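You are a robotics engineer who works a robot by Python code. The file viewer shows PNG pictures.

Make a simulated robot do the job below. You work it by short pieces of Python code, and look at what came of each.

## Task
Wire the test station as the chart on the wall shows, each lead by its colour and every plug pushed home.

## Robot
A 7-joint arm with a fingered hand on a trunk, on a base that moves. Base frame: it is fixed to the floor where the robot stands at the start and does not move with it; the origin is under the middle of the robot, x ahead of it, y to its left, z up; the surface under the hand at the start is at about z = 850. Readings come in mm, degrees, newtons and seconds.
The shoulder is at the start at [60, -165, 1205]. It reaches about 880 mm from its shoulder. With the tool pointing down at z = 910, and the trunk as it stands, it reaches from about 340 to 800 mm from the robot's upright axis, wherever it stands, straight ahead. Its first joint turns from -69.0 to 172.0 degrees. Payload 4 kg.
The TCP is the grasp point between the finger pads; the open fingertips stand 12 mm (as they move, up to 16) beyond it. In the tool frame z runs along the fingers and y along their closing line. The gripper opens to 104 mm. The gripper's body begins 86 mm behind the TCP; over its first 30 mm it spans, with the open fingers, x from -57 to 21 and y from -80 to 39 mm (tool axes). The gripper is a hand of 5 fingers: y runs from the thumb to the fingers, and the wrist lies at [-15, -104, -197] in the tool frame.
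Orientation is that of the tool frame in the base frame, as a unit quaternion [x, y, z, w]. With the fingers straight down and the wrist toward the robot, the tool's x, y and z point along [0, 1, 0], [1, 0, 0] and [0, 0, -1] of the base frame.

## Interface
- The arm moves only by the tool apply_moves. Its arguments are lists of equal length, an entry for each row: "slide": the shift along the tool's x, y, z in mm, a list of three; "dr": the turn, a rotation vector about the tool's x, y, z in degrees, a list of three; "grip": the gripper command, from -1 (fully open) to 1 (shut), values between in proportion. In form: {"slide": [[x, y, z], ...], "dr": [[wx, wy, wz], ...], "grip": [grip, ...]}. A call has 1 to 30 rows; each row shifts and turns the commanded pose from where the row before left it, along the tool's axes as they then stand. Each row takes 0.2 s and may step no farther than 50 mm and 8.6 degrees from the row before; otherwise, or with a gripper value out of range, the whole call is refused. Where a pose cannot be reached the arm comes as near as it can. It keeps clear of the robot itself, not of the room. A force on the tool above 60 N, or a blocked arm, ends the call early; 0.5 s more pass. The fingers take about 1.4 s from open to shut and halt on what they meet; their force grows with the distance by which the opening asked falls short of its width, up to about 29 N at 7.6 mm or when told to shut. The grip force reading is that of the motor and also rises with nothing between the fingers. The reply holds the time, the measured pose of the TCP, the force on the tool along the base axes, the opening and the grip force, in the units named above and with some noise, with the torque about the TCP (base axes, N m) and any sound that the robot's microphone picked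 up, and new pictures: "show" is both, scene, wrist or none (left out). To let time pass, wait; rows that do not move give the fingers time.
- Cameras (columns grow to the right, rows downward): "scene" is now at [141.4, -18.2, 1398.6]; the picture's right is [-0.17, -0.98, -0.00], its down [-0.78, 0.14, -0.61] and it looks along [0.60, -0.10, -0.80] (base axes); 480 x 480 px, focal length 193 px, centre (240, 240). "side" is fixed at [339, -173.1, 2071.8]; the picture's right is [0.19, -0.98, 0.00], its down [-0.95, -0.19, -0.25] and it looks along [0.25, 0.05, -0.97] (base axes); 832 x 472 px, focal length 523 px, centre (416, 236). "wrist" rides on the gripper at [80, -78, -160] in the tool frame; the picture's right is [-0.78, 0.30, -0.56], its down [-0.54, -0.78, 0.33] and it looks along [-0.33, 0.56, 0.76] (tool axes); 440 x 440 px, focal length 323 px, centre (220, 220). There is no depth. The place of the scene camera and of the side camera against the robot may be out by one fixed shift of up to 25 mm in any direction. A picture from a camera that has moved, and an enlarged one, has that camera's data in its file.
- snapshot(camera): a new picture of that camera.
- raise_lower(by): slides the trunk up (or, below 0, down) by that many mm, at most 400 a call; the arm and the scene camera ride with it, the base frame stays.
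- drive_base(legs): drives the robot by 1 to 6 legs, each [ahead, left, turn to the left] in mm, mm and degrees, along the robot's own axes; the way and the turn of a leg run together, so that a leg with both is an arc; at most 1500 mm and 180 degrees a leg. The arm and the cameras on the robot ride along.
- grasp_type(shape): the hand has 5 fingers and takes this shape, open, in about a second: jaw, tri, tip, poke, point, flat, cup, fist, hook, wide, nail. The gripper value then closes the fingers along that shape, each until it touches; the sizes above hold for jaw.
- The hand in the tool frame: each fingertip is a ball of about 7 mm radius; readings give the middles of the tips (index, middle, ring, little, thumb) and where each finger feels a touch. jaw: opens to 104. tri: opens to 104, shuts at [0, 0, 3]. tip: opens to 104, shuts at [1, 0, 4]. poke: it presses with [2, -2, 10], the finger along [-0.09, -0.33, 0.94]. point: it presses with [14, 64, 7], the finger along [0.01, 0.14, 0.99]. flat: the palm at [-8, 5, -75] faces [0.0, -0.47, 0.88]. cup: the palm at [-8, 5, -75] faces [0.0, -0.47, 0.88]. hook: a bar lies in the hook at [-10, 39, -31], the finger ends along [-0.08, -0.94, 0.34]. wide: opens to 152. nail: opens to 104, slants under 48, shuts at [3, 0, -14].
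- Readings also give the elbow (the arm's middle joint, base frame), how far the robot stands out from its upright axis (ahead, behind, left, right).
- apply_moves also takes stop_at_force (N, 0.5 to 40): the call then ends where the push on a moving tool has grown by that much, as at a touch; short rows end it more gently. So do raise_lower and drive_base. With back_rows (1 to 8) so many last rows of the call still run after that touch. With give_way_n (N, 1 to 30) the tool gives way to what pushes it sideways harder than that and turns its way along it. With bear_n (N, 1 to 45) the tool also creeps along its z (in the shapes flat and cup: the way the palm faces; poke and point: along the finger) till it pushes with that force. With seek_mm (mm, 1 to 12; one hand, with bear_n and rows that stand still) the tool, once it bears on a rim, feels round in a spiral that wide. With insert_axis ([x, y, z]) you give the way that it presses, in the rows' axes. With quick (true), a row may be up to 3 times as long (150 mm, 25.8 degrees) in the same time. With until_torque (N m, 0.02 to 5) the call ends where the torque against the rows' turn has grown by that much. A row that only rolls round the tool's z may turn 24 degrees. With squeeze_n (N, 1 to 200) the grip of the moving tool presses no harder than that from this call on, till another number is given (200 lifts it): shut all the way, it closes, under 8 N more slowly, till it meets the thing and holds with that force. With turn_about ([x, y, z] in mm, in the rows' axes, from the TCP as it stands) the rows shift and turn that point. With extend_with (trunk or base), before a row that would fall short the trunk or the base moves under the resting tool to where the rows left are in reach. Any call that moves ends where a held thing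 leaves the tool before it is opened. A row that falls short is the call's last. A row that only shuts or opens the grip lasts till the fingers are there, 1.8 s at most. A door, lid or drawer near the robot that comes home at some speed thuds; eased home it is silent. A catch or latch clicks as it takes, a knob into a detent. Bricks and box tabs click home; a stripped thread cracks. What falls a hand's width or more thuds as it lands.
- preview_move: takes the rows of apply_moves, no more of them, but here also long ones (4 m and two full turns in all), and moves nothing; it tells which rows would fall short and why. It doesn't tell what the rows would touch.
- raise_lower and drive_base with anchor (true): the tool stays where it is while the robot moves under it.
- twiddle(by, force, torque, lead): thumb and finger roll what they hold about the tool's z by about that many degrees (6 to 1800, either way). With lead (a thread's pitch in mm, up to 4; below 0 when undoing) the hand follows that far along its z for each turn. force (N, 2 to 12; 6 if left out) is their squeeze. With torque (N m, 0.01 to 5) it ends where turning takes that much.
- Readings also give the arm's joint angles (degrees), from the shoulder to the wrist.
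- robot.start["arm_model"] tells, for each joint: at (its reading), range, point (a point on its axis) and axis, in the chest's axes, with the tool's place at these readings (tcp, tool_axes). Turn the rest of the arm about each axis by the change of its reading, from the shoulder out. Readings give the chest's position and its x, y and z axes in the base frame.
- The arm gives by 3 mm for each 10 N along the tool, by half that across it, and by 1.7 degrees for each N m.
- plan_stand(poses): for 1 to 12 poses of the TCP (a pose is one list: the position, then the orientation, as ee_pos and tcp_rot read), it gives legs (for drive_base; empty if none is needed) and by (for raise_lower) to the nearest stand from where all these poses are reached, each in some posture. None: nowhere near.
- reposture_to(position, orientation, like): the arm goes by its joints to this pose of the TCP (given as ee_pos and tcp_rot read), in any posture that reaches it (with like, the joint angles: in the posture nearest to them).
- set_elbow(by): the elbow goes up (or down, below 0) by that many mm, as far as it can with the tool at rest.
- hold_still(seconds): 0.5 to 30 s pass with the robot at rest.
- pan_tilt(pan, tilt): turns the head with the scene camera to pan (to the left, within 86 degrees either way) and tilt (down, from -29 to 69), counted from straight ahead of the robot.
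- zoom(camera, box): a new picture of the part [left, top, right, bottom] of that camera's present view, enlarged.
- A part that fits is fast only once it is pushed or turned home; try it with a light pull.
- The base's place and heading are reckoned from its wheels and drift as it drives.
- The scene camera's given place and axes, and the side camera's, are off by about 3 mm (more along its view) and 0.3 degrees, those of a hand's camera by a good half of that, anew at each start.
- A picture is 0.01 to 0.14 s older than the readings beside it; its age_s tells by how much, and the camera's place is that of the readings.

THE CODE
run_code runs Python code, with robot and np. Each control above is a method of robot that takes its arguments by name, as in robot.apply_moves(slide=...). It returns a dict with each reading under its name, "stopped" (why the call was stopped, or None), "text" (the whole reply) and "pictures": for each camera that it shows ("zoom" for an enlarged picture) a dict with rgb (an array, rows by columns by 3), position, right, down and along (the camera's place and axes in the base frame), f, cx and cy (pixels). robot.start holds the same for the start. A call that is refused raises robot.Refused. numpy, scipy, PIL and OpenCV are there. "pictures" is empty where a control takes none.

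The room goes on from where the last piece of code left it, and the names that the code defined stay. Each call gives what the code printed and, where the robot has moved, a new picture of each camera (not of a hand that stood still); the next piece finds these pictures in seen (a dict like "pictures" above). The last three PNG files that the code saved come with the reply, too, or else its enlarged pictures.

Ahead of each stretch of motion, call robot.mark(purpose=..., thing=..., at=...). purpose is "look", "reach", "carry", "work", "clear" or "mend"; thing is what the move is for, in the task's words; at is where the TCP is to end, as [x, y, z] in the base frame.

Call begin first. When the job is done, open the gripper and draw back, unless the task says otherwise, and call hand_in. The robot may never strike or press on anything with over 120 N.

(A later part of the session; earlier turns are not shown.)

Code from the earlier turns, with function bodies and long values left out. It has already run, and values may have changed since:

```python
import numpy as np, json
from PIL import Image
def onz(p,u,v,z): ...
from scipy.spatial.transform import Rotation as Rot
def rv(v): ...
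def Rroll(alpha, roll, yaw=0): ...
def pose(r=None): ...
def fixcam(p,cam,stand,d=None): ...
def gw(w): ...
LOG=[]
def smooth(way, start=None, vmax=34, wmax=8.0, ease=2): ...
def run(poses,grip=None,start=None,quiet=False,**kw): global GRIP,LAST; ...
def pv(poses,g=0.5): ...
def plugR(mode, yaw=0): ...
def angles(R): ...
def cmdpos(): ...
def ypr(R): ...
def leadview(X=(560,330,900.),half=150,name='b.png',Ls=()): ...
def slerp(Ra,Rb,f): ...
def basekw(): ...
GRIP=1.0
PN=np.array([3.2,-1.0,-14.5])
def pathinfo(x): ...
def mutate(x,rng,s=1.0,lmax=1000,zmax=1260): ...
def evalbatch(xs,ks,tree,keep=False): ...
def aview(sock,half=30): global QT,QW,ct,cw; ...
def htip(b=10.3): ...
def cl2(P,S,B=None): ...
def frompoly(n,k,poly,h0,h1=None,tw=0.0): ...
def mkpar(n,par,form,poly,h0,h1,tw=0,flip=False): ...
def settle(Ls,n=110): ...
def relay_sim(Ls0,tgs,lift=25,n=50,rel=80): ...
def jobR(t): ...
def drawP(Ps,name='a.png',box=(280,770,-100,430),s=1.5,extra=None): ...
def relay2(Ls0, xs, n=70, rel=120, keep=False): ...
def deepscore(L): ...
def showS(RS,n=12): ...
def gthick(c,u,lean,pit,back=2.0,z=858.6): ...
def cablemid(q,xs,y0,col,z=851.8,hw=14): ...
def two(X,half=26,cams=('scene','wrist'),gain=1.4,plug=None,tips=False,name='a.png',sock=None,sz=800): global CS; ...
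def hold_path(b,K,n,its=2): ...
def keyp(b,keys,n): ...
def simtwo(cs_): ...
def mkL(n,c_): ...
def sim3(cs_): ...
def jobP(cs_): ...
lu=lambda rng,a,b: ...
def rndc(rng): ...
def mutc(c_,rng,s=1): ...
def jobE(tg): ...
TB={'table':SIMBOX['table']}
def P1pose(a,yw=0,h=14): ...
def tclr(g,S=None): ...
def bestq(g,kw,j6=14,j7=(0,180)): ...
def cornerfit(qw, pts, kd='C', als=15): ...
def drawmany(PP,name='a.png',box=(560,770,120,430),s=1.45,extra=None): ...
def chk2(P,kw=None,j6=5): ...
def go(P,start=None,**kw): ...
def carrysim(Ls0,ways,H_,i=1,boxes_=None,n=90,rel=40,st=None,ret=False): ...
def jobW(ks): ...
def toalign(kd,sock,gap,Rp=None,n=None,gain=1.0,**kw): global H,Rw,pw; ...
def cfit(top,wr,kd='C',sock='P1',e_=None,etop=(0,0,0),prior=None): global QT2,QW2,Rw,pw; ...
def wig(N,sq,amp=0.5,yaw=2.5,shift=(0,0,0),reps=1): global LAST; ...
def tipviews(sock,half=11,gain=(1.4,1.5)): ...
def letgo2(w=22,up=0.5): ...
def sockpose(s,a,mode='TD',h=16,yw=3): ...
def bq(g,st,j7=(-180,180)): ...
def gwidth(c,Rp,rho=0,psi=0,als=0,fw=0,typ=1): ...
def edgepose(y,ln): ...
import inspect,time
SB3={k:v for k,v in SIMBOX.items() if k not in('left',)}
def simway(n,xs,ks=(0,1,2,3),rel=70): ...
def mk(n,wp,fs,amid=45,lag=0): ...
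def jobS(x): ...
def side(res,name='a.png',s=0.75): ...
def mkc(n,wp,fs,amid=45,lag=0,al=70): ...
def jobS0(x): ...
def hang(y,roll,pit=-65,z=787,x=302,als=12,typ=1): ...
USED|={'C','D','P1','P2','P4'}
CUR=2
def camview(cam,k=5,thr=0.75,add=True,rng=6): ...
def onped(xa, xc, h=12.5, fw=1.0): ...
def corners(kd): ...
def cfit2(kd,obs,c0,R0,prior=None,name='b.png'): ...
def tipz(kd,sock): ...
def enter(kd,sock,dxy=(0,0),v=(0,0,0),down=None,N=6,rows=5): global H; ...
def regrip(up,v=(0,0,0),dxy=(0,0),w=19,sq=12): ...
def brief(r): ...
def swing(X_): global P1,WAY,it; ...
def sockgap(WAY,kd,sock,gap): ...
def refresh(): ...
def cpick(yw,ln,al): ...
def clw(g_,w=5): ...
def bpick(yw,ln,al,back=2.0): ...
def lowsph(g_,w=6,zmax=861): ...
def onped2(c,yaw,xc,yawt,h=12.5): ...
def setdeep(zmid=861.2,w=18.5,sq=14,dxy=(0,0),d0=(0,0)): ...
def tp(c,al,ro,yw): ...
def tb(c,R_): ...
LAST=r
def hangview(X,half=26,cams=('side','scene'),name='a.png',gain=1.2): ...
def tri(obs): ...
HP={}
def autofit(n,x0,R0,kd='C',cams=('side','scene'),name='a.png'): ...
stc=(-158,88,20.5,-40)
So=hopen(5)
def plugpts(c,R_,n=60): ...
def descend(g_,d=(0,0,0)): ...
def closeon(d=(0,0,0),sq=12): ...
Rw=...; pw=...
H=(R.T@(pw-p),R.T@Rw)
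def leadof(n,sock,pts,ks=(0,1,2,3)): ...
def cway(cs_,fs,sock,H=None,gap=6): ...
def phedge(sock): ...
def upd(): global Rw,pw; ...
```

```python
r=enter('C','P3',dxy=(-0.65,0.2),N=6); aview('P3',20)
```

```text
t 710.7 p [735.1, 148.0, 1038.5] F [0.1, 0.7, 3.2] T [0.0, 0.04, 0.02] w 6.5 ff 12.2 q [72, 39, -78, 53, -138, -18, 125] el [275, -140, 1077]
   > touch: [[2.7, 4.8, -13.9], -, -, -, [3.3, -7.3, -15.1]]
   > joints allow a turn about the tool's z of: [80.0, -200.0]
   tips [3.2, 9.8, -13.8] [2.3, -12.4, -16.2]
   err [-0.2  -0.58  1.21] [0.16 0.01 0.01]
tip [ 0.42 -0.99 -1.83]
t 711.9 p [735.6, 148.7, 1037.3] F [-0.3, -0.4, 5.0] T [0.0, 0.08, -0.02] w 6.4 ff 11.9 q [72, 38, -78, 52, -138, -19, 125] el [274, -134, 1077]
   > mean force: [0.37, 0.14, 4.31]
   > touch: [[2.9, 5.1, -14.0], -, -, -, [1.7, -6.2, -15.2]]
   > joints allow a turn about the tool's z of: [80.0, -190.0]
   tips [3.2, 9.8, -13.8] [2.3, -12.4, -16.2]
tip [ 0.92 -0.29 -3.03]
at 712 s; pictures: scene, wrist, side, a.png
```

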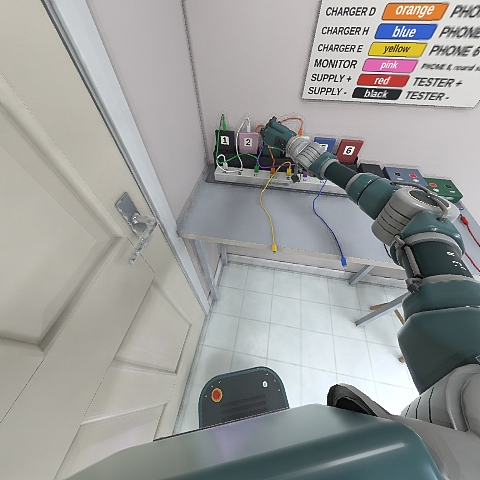

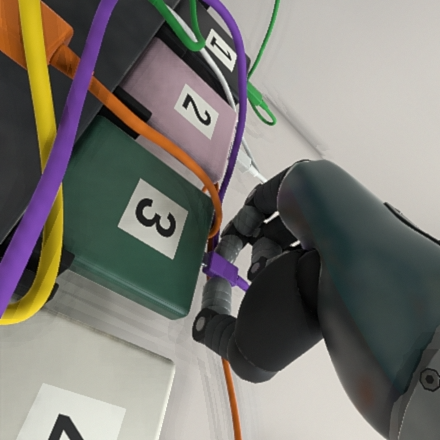

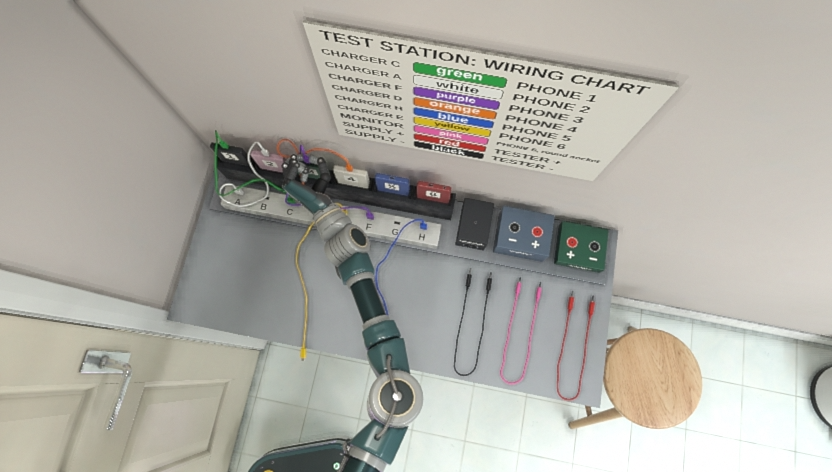

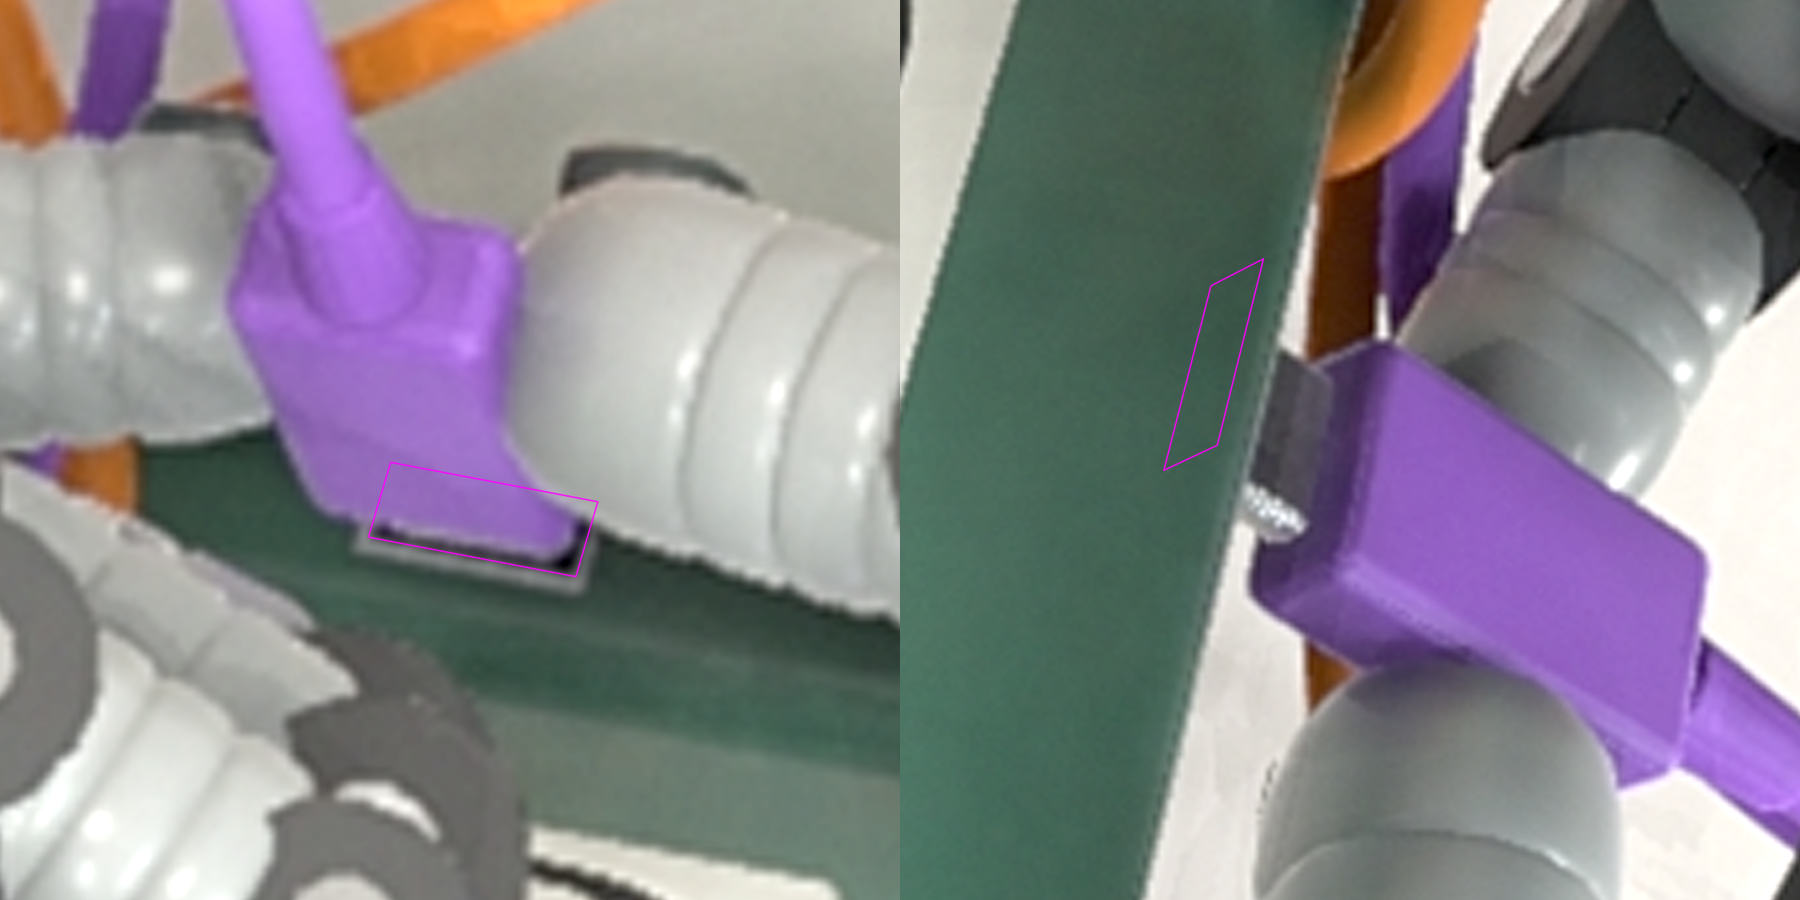

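```python
r=wig(9,13,amp=0.4,yaw=2.0); print(tipz('C','P3')); aview('P3',20)
```

```text
t 713.9 p [734.8, 149.0, 1034.1] F [0.8, 0.9, 8.0] T [-0.02, 0.11, -0.01] w 5.0 ff 12.4 q [72, 38, -78, 52, -137, -19, 124] el [275, -134, 1076]
   > mean force: [0.17, 0.64, 8.37]
   > touch: [[3.0, 4.7, -12.7], -, -, -, [0.4, -6.6, -15.7]]
   > joints allow a turn about the tool's z of: [70.0, -190.0]
   tips [1.9, 9.1, -12.8] [-0.2, -11.9, -15.2]
went 3.2000000000000455
[ 0.18  0.09 -6.28]
at 714 s; pictures: scene, wrist, side, a.png
```

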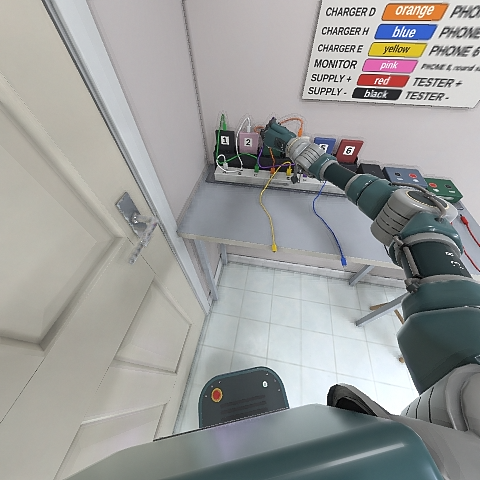

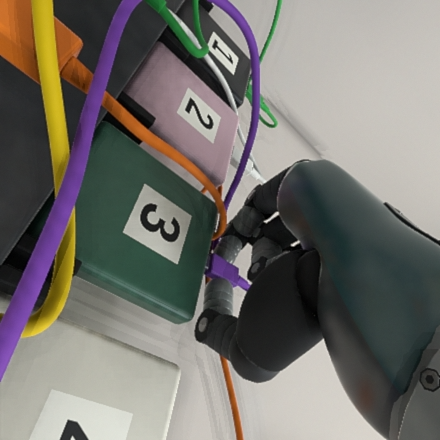

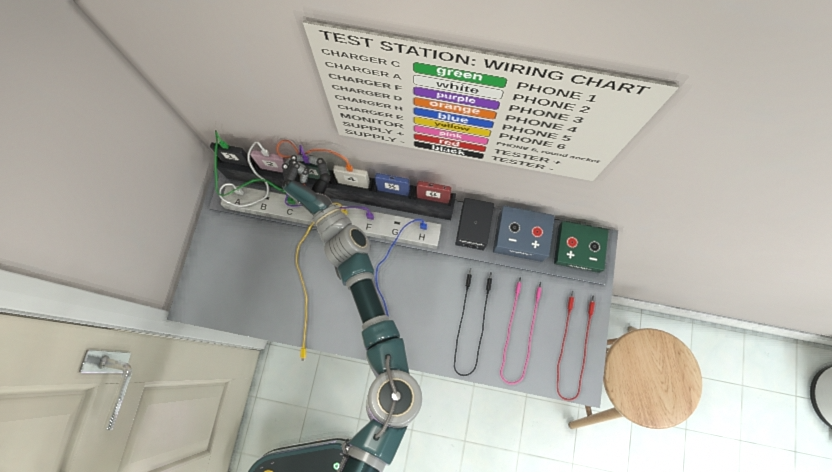

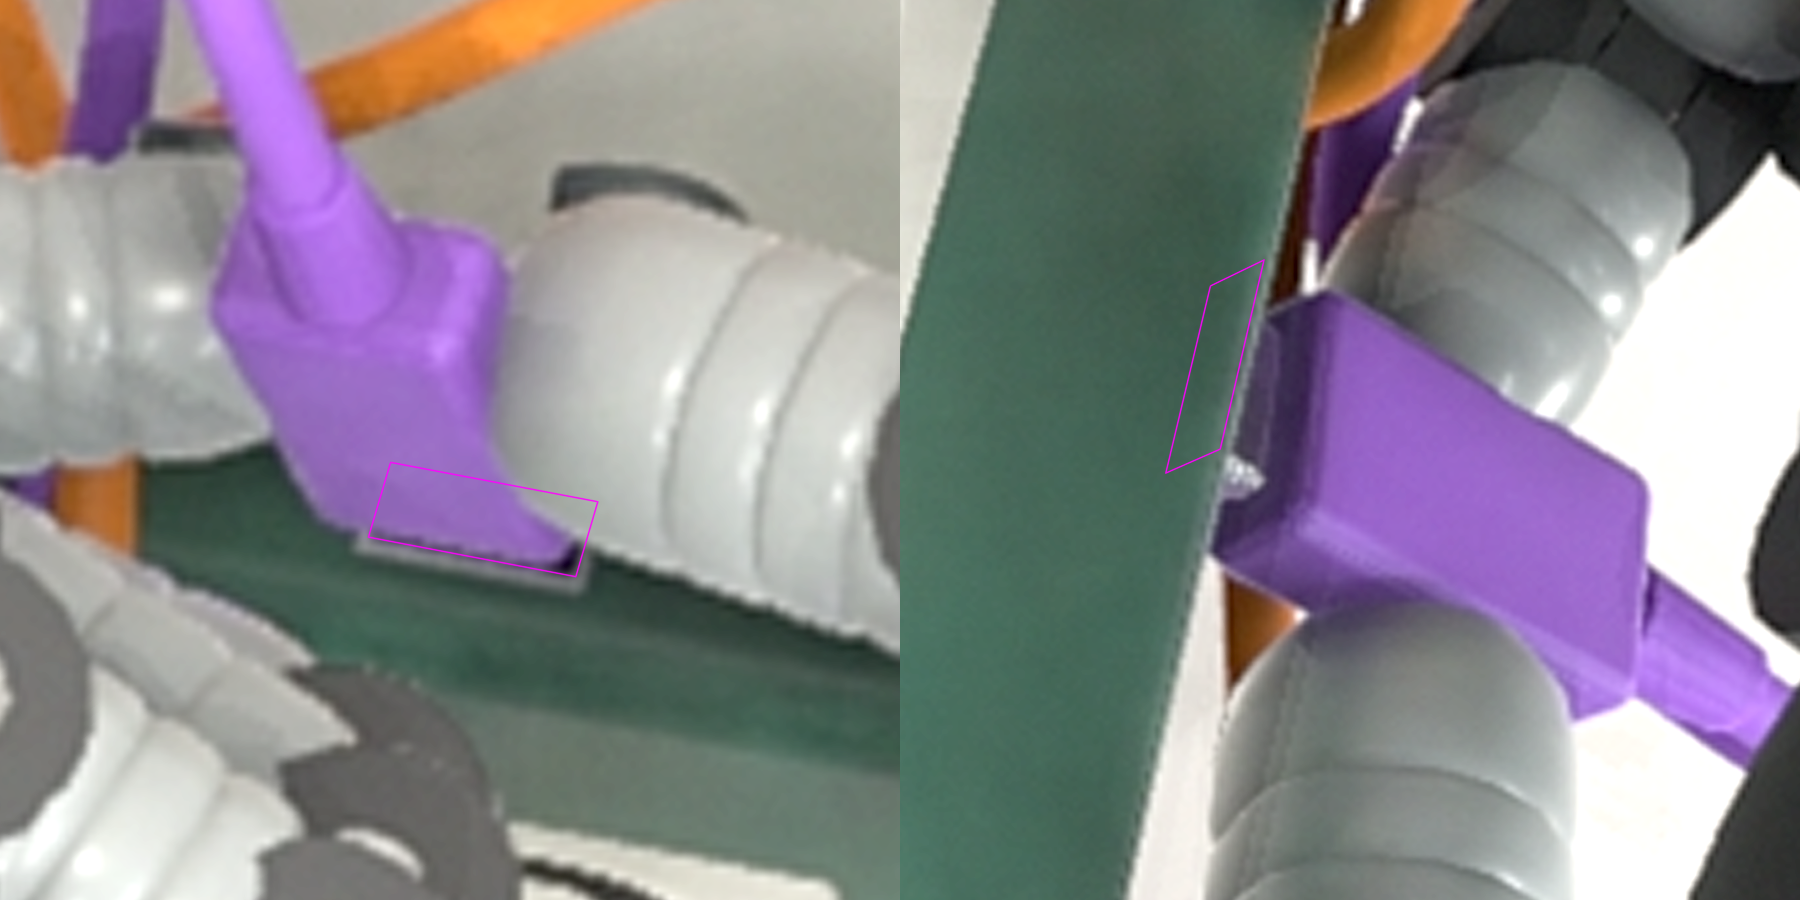

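```python
p,R=pose(); ds=[(0,-0.35,0)]*3+[(0,0,0)]*4; drs=[(1.3,0,0)]*3+[(0,0,0)]*4
def bear2(ds,drs,N,sq):
    global LAST
    p,R=pose(); S=[(R.T@np.array(d,float)).tolist() for d in ds]; D=[(R.T@np.array(v,float)).tolist() for v in drs]
    r=robot.apply_moves(slide=S,dr=D,grip=[GRIP]*len(S),bear_n=N,insert_axis=(R.T@[0,0,-1.0]).tolist(),turn_about=[float(x) for x in PN],squeeze_n=sq); LAST=r; LOG.append(r); brief(r); print('went',p[2]-pose()[0][2]); return r
r=bear2(ds,drs,13,17); aview('P3',20)
```

```text
t 715.8 p [734.7, 146.7, 1030.9] F [-0.8, 0.6, 12.3] T [0.01, 0.15, 0.0] w 5.0 ff 17.4 q [70, 37, -76, 49, -135, -23, 124] el [273, -129, 1066]
   > mean force: [0.86, 0.28, 10.32]
   > touch: [[3.6, 6.6, -13.2], -, -, -, [1.3, -6.6, -14.9]]
   > joints allow a turn about the tool's z of: [60.0, -190.0]
   > heard: snap
   tips [3.9, 8.2, -12.6] [-0.7, -11.8, -16.2]
went 3.199999999999818
at 716 s; pictures: scene, wrist, side, a.png
```

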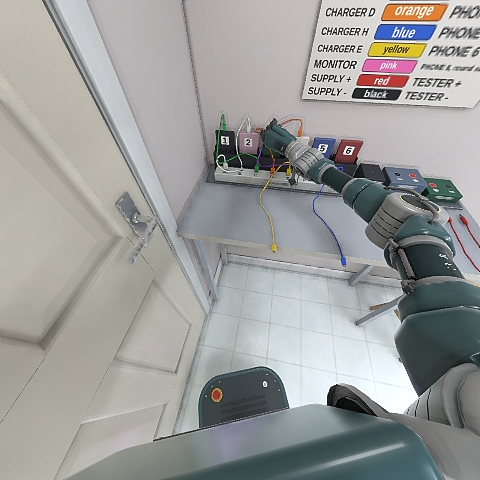

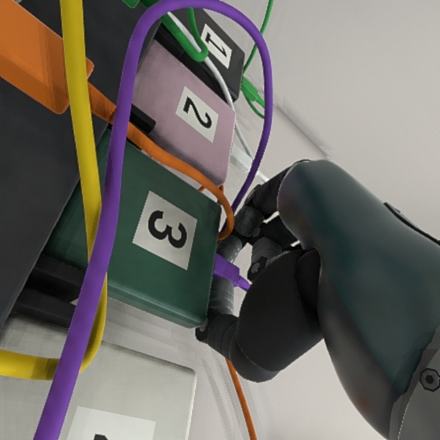

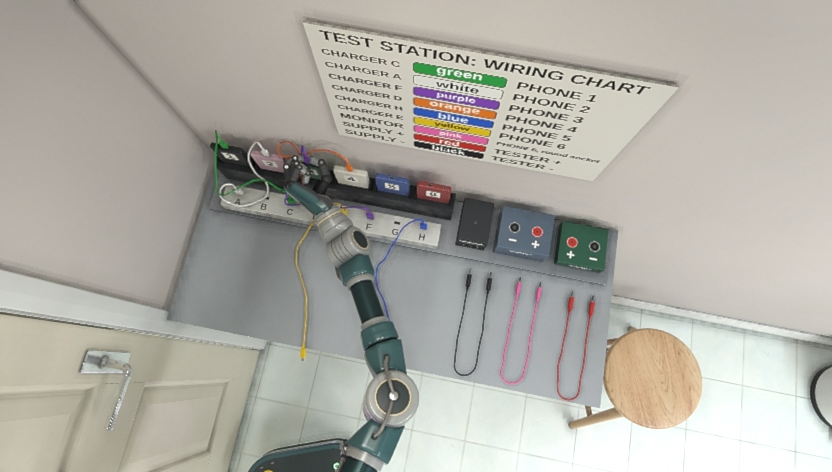

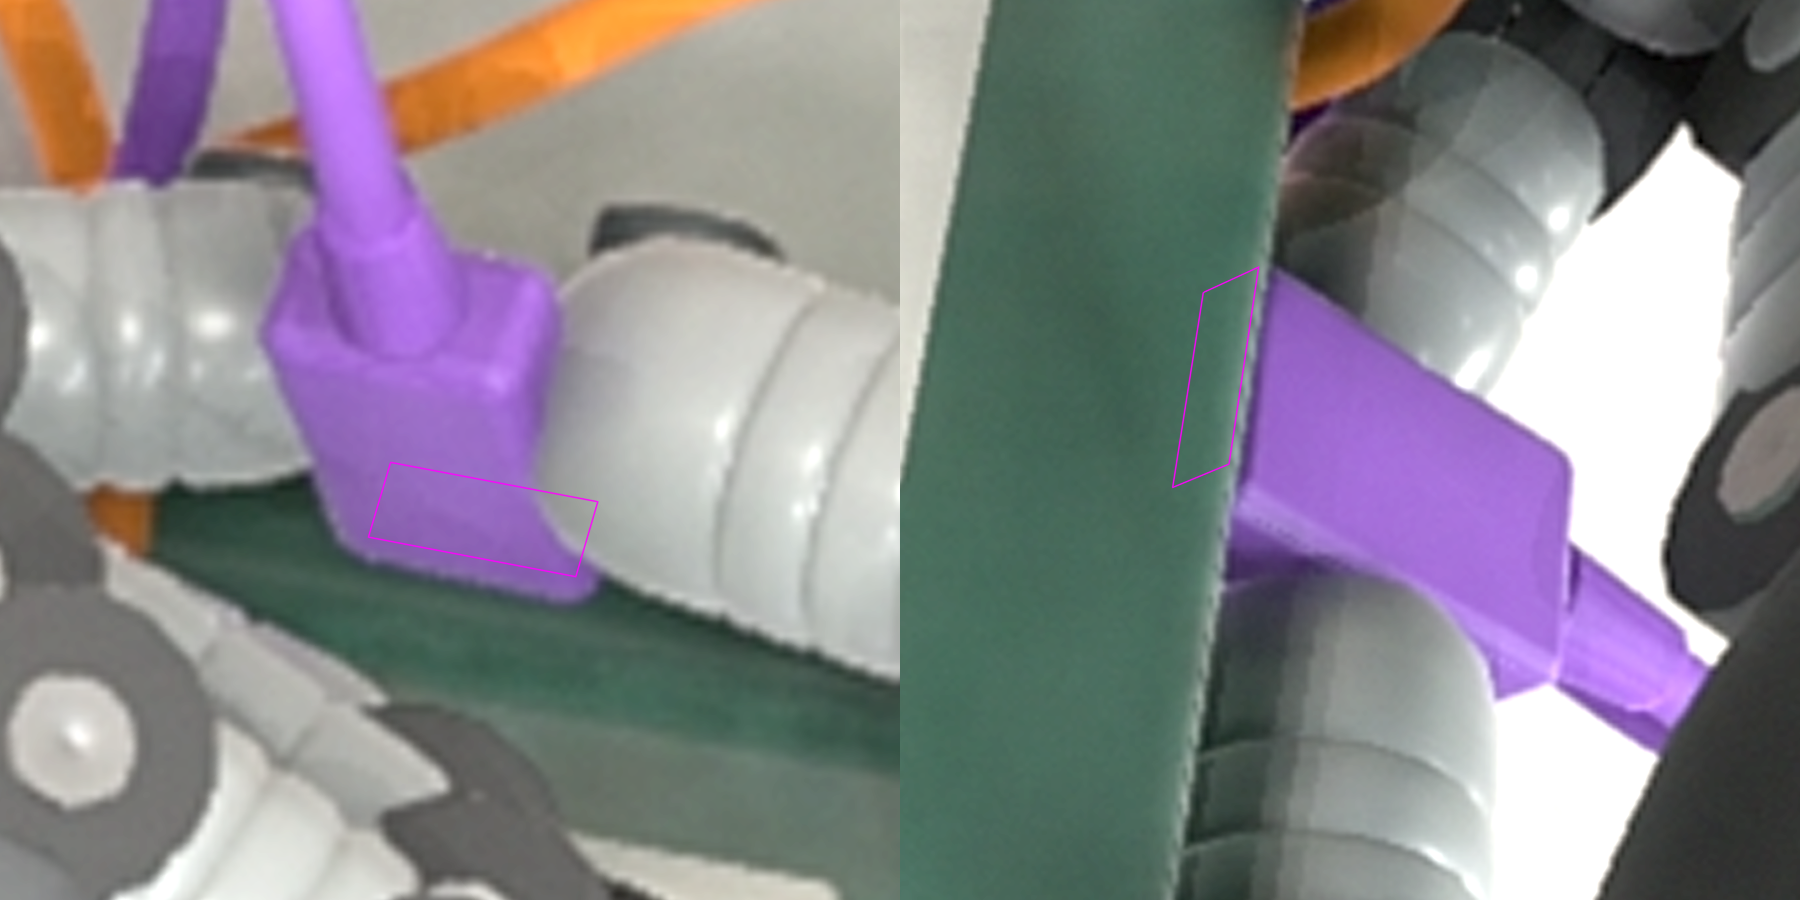

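```python
USED.add('P3')
robot.mark(purpose='clear',thing='purple small plug in phone 3',at=(pose()[0]+[-70,-5,25]).tolist())
letgo2(20); p,R=pose(); pc=cmdpos()
Pa=[(pc+[0,0,4],R),(pc+[-3,0,7],R),(pc+[-12,0,9],R)]
Pb=smooth([(pc+[-40,-2,14],R),(pc+[-110,-25,20],Rroll(14,-90,3))],start=Pa[-1],vmax=26,ease=1)
r=go(Pa+Pb,start=(pc,R))
HP['blue']=autofit('blue',*HP['blue'],name='c.png'); leadview((640,60,960),220,name='a.png'); print(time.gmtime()[3:5])
```

```text
unloaded [-1.1, 1.4, 5.1]
t 718.9 p [734.1, 147.9, 1030.9] F [0.1, 0.2, 0.2] T [-0.04, -0.03, 0.0] w 23.1 ff 0.0 q [70, 38, -76, 51, -135, -21, 122] el [274, -132, 1068]
   > mean force: [-0.16, 0.02, 0.82]
   > joints allow a turn about the tool's z of: [70.0, -200.0]
   tips [3.1, 19.0, -14.1] [2.8, -17.8, -14.7]
t 721.2 p [623.7, 121.6, 1049.4] F [0.2, 0.3, -0.4] T [-0.01, 0.01, 0.02] w 21.3 ff 0.1 q [51, 49, -40, 92, -130, 31, 113] el [220, -208, 1022]
   > joints allow a turn about the tool's z of: [90.0, -230.0]
   tips [3.5, 17.9, -13.6] [2.8, -17.8, -14.7]
   err [-0.88  0.3   0.02] [-0.2   0.21  0.04]
blue [ 321.22 -114.83  845.17] [-165.  -23.   39.] 0.82
(14, 56)
at 721 s; pictures: scene, wrist, side, c.png, a.png
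```

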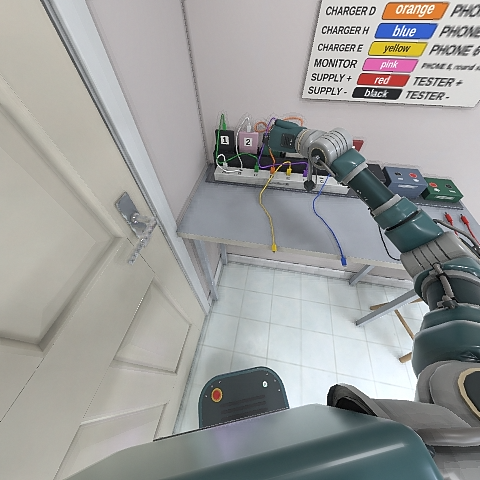

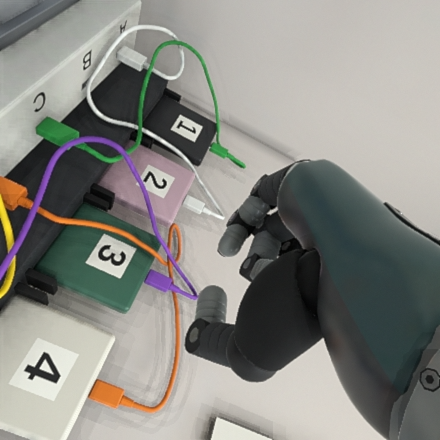

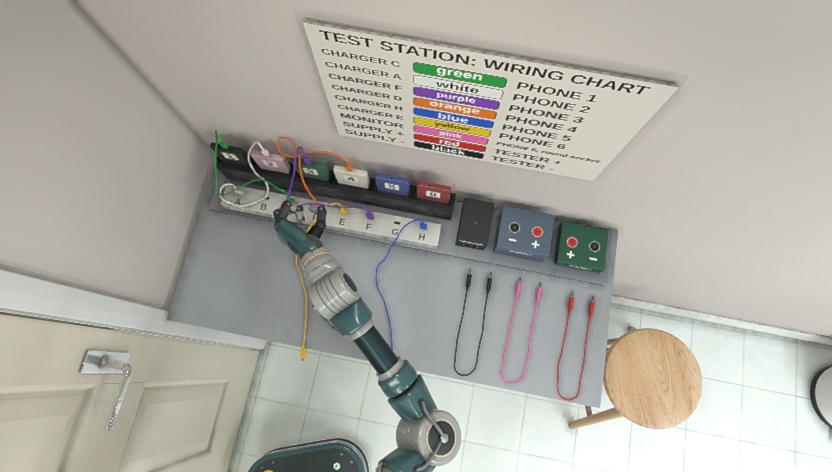

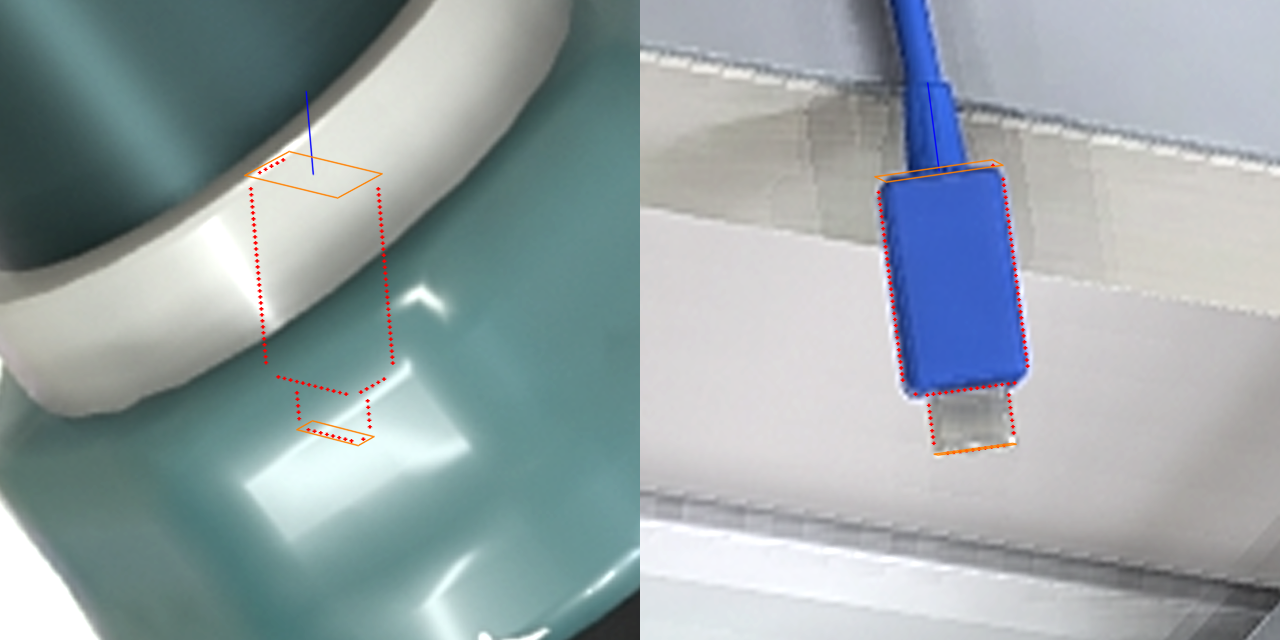

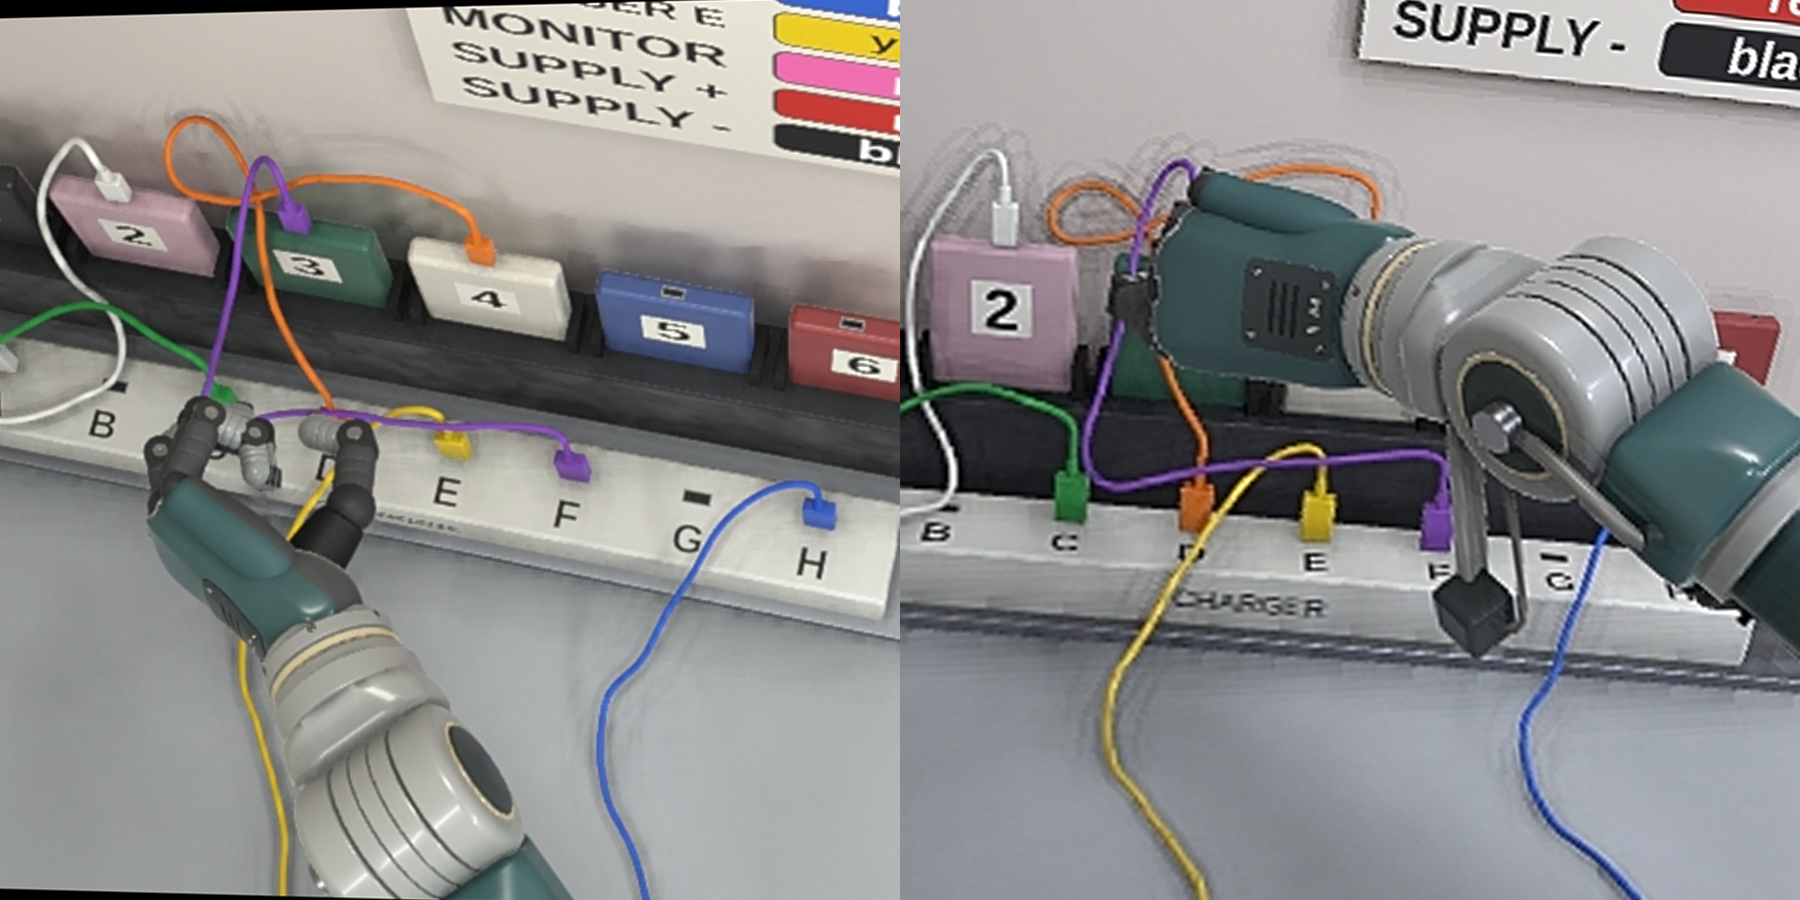

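```python
import time
s=robot.snapshot(camera='side'); Image.fromarray(s['pictures']['side']['rgb']).resize((1664,944),Image.LANCZOS).save('a.png')
s=robot.snapshot(camera='scene'); Image.fromarray(s['pictures']['scene']['rgb']).resize((960,960),Image.LANCZOS).save('b.png')
print(HP, pose(), PN)
```

```text
{'purple': (array([320.56,  13.1 , 844.55]), array([[-0.9 ,  0.03, -0.44],
       [-0.24, -0.87,  0.42],
       [-0.37,  0.49,  0.79]])), 'yellow': (array([320.16,  88.33, 845.86]), array([[-0.94, -0.02, -0.35],
       [-0.17, -0.86,  0.49],
       [-0.31,  0.52,  0.8 ]])), 'blue': (array([ 321.22, -114.83,  845.17]), array([[-0.89, -0.03, -0.46],
       [-0.24, -0.82,  0.52],
       [-0.39,  0.57,  0.72]]))} (array([ 623.7,  121.6, 1049.4]), array([[-0.25, -0.05,  0.97],
       [-0.02,  1.  ,  0.05],
       [-0.97, -0.  , -0.25]])) [  3.2  -1.  -14.5]
at 721 s; pictures: a.png, b.png
```

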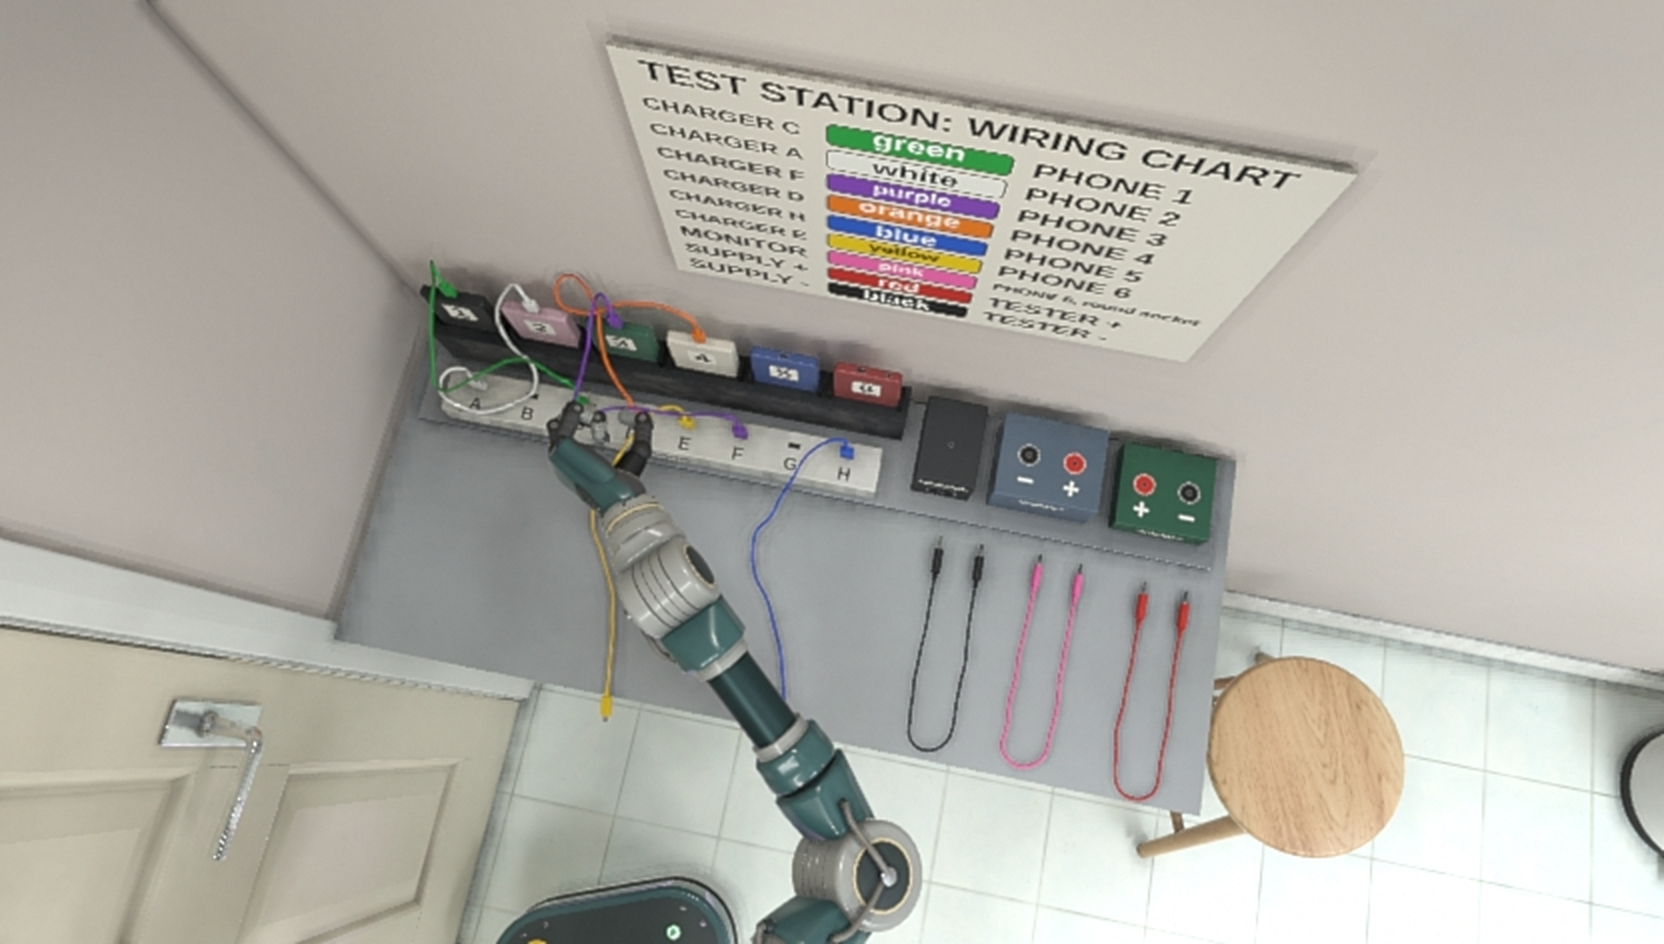

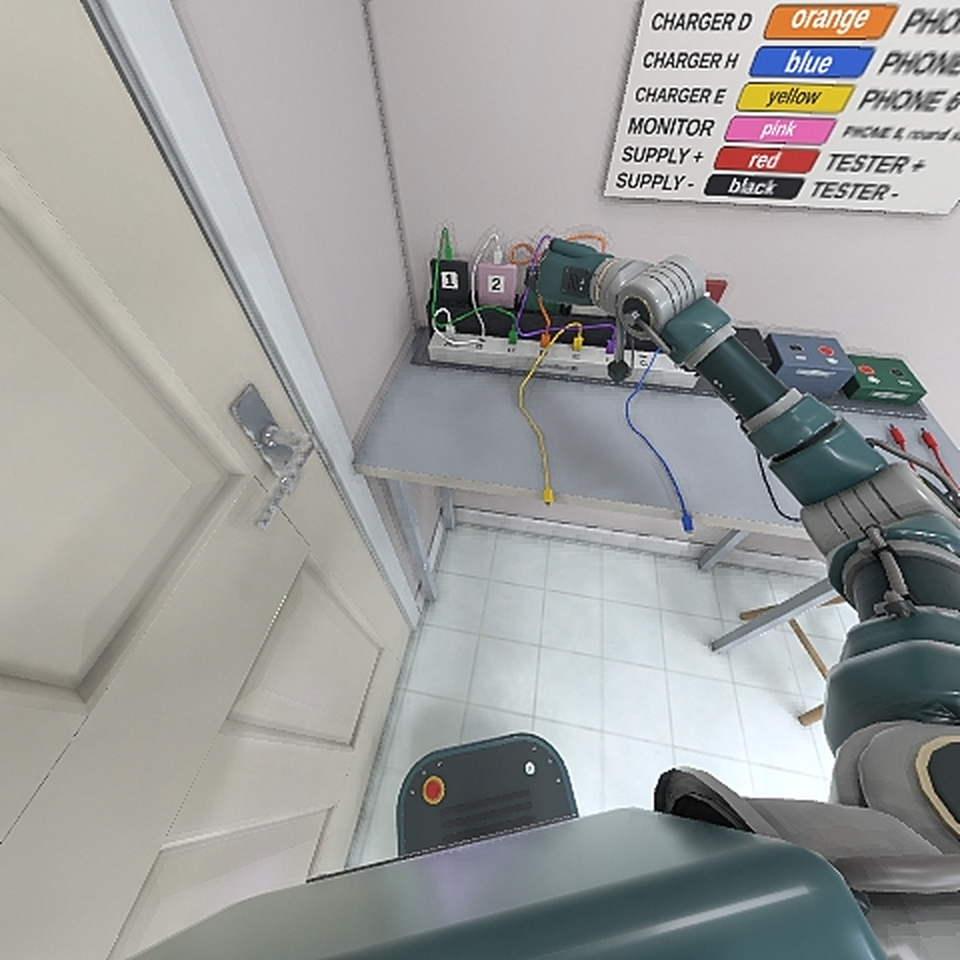

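```python
s=robot.snapshot(camera='side')['pictures']['side']; x0=onz(fixcam(s,'side',CUR),303,353.5,847); print(x0)
HP['yellow']=autofit('yellow',x0,HP['yellow'][1],name='a.png')
two(HP['blue'][0],26,cams=('scene',),plug=('C',)+HP['blue'],name='b.png')
print(H, ypr(H[1]))
```

```text
[326.81  94.87 847.  ]
yellow [327.97  93.47 852.31] [-170.   -6.   31.] 0.9
(array([  5.66,  -0.14, -15.37]), array([[ 0.99, -0.05, -0.11],
       [-0.04, -0.99,  0.12],
       [-0.11, -0.11, -0.99]])) [  -2.   -6. -173.]
at 721 s; pictures: a.png, b.png
```

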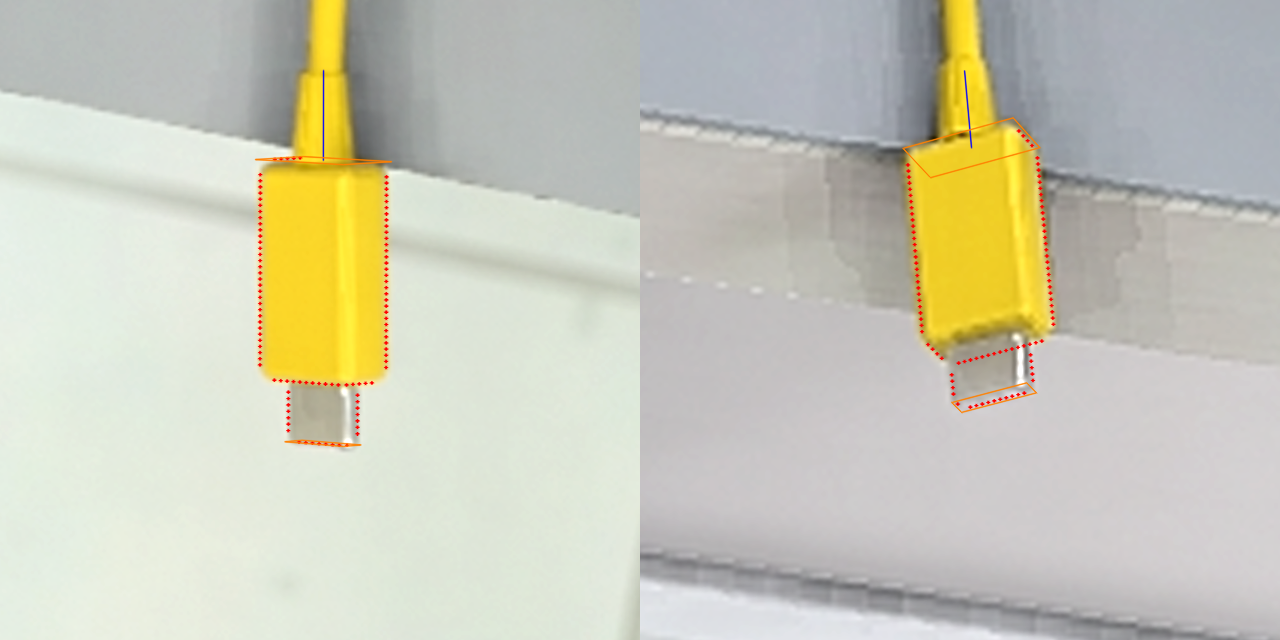

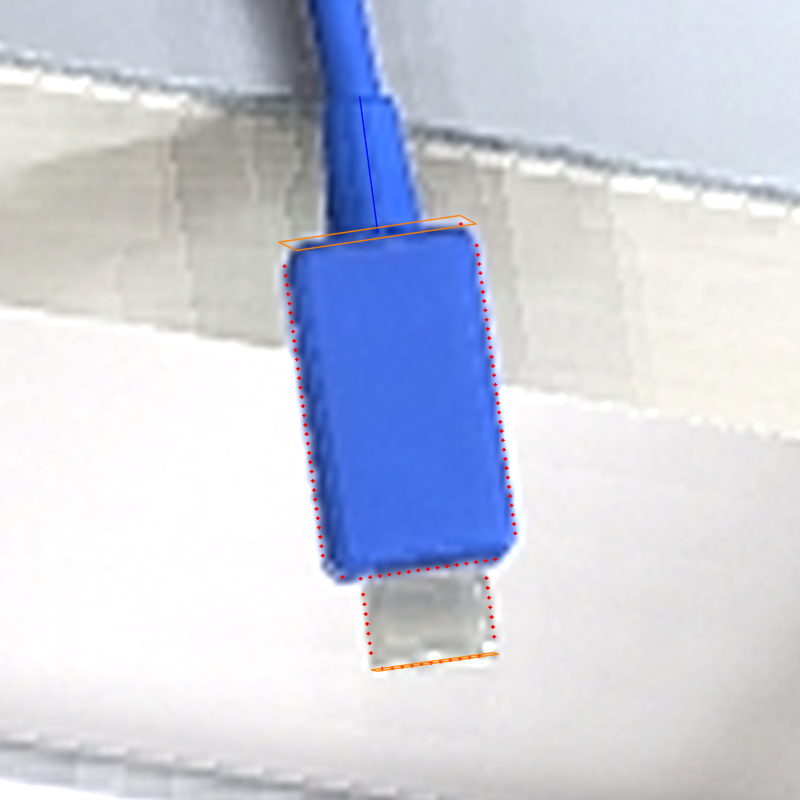

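```python
HP['blue']=(np.array([320.9,-114.7,845.5]),Rot.from_matrix([HP['blue'][1],HP['blue'][1]]).mean().as_matrix())
for n in ('blue','yellow'):
  for a in [(-12,0,0,-3),(-12,0,0,-1),(-18,0,0,-3),(-12,0,-10,-3),(-12,0,10,-3),(-12,0,10,0),(-12,0,-10,0),(-20,0,0,0)]:
    g=gwidth(*HP[n],*a,1); print(n,a,g[0].round(1),np.round(angles(g[1])),cl2([g],So,TB),np.round(bq(g,stc)[0]))
```

```text
blue (-12, 0, 0, -3) [ 332.9 -116.6  835.3] [  58. -130.  -33.] {'table': (0.4, 0, [-12, 32, -28])} 20.0
blue (-12, 0, 0, -1) [ 331.1 -117.1  834.6] [  58. -130.  -33.] {'table': (1.9, 0, [-12, 32, -28])} 20.0
blue (-18, 0, 0, -3) [ 332.7 -115.1  834.9] [  62. -122.  -23.] {'table': (2.9, 0, [-12, 32, -28])} 23.0
blue (-12, 0, -10, -3) [ 334.7 -115.7  836.9] [  50. -122.  -22.] {'table': (4.3, 0, [-12, 32, -28])} 17.0
blue (-12, 0, 10, -3) [ 330.7 -117.3  834.1] [  64. -143.  -48.] {'table': (-3.5, 0, [-12, 32, -28])} 25.0
blue (-12, 0, 10, 0) [ 328.1 -118.   832.9] [  64. -143.  -48.] {'table': (-1.0, 0, [-12, 32, -28])} 24.0
blue (-12, 0, -10, 0) [ 332.  -116.4  835.8] [  50. -122.  -22.] {'table': (6.7, 0, [-12, 32, -28])} 17.0
blue (-20, 0, 0, 0) [ 329.9 -115.4  833.7] [  63. -119.  -20.] {'table': (5.6, 0, [-12, 32, -28])} 24.0
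yellow (-12, 0, 0, -3) [336.1  91.7 838.8] [  73. -156.  -60.] {'table': (-1.1, 0, [-12, 32, -28])} 28.0
yellow (-12, 0, 0, -1) [334.1  91.4 838.6] [  73. -156.  -60.] {'table': (-1.3, 0, [-12, 32, -28])} 28.0
yellow (-18, 0, 0, -3) [335.8  93.2 838.6] [  79. -146.  -49.] {'table': (0.1, 0, [3, -19, -14])} 31.0
yellow (-12, 0, -10, -3) [338.4  92.4 839.8] [  68. -133.  -34.] {'table': (1.2, 0, [-12, 32, -28])} 25.0
yellow (-12, 0, 10, -3) [333.6  91.2 838.3] [ 74. 170. -95.] {'table': (-3.9, 0, [-12, 32, -28])} 24.0
yellow (-12, 0, 10, 0) [330.7  90.7 838. ] [ 74. 170. -95.] {'table': (-4.2, 0, [-12, 32, -28])} 24.0
yellow (-12, 0, -10, 0) [335.4  91.9 839.5] [  68. -133.  -34.] {'table': (1.7, 0, [-12, 32, -28])} 25.0
yellow (-20, 0, 0, 0) [332.8  93.2 838.2] [  80. -140.  -43.] {'table': (1.9, 0, [2, -32, -16])} 31.0
at 721 s; pictures: none, as the robot has not moved
```

```python
gG=gwidth(*HP['blue'],-16,0,-2,-2.5,1); zt=gG[1][:,2]; print(gG[0],angles(gG[1]),cl2([gG],So,TB))
p,R=pose(); pre=(gG[0]-zt*22+[-2,0,0],gG[1])
way=[(p+[-70,-8,6],slerp(R,gG[1],.1)),(np.array([420,10,1010.]),slerp(R,gG[1],.5)),(gG[0]-zt*80,slerp(R,gG[1],.92)),pre]
P=smooth(way); print(len(P),cl2(P,So,SB3),cl2(P,So,TB),chk2(P[::2]),pv(P))
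if pv(P).startswith('every'):
    robot.mark(purpose='reach',thing='blue lead, small plug',at=gG[0].tolist())
    run(P,grip=gw(23))
    two(HP['blue'][0],30,cams=('side','scene','wrist'),plug=('C',)+HP['blue'],tips=True,sz=640)
```

```text
[ 332.68 -115.58  835.16] (np.float64(58.922267805155094), np.float64(-123.01235646584611), np.float64(-24.275890315714403)) {'table': (3.1, 0, [-12, 32, -28])}
17 {} {} [33, 29, 25, 18, 13, 8, 6, 11, 17] every row is in reach
t 725.7 p [321.5, -110.5, 854.7] F [-0.1, -0.4, 0.0] T [0.03, 0.0, -0.03] w 23.0 ff 0.1 q [19, 105, -49, 127, -97, 26, 124] el [62, -359, 1231]
   > joints allow a turn about the tool's z of: [10.0, -210.0]
   tips [3.0, 18.8, -13.1] [1.9, -18.7, -15.3]
   err [1.17 0.41 0.7 ] [ 0.43 -0.19 -0.04]
at 726 s; pictures: scene, wrist, side, a.png
```

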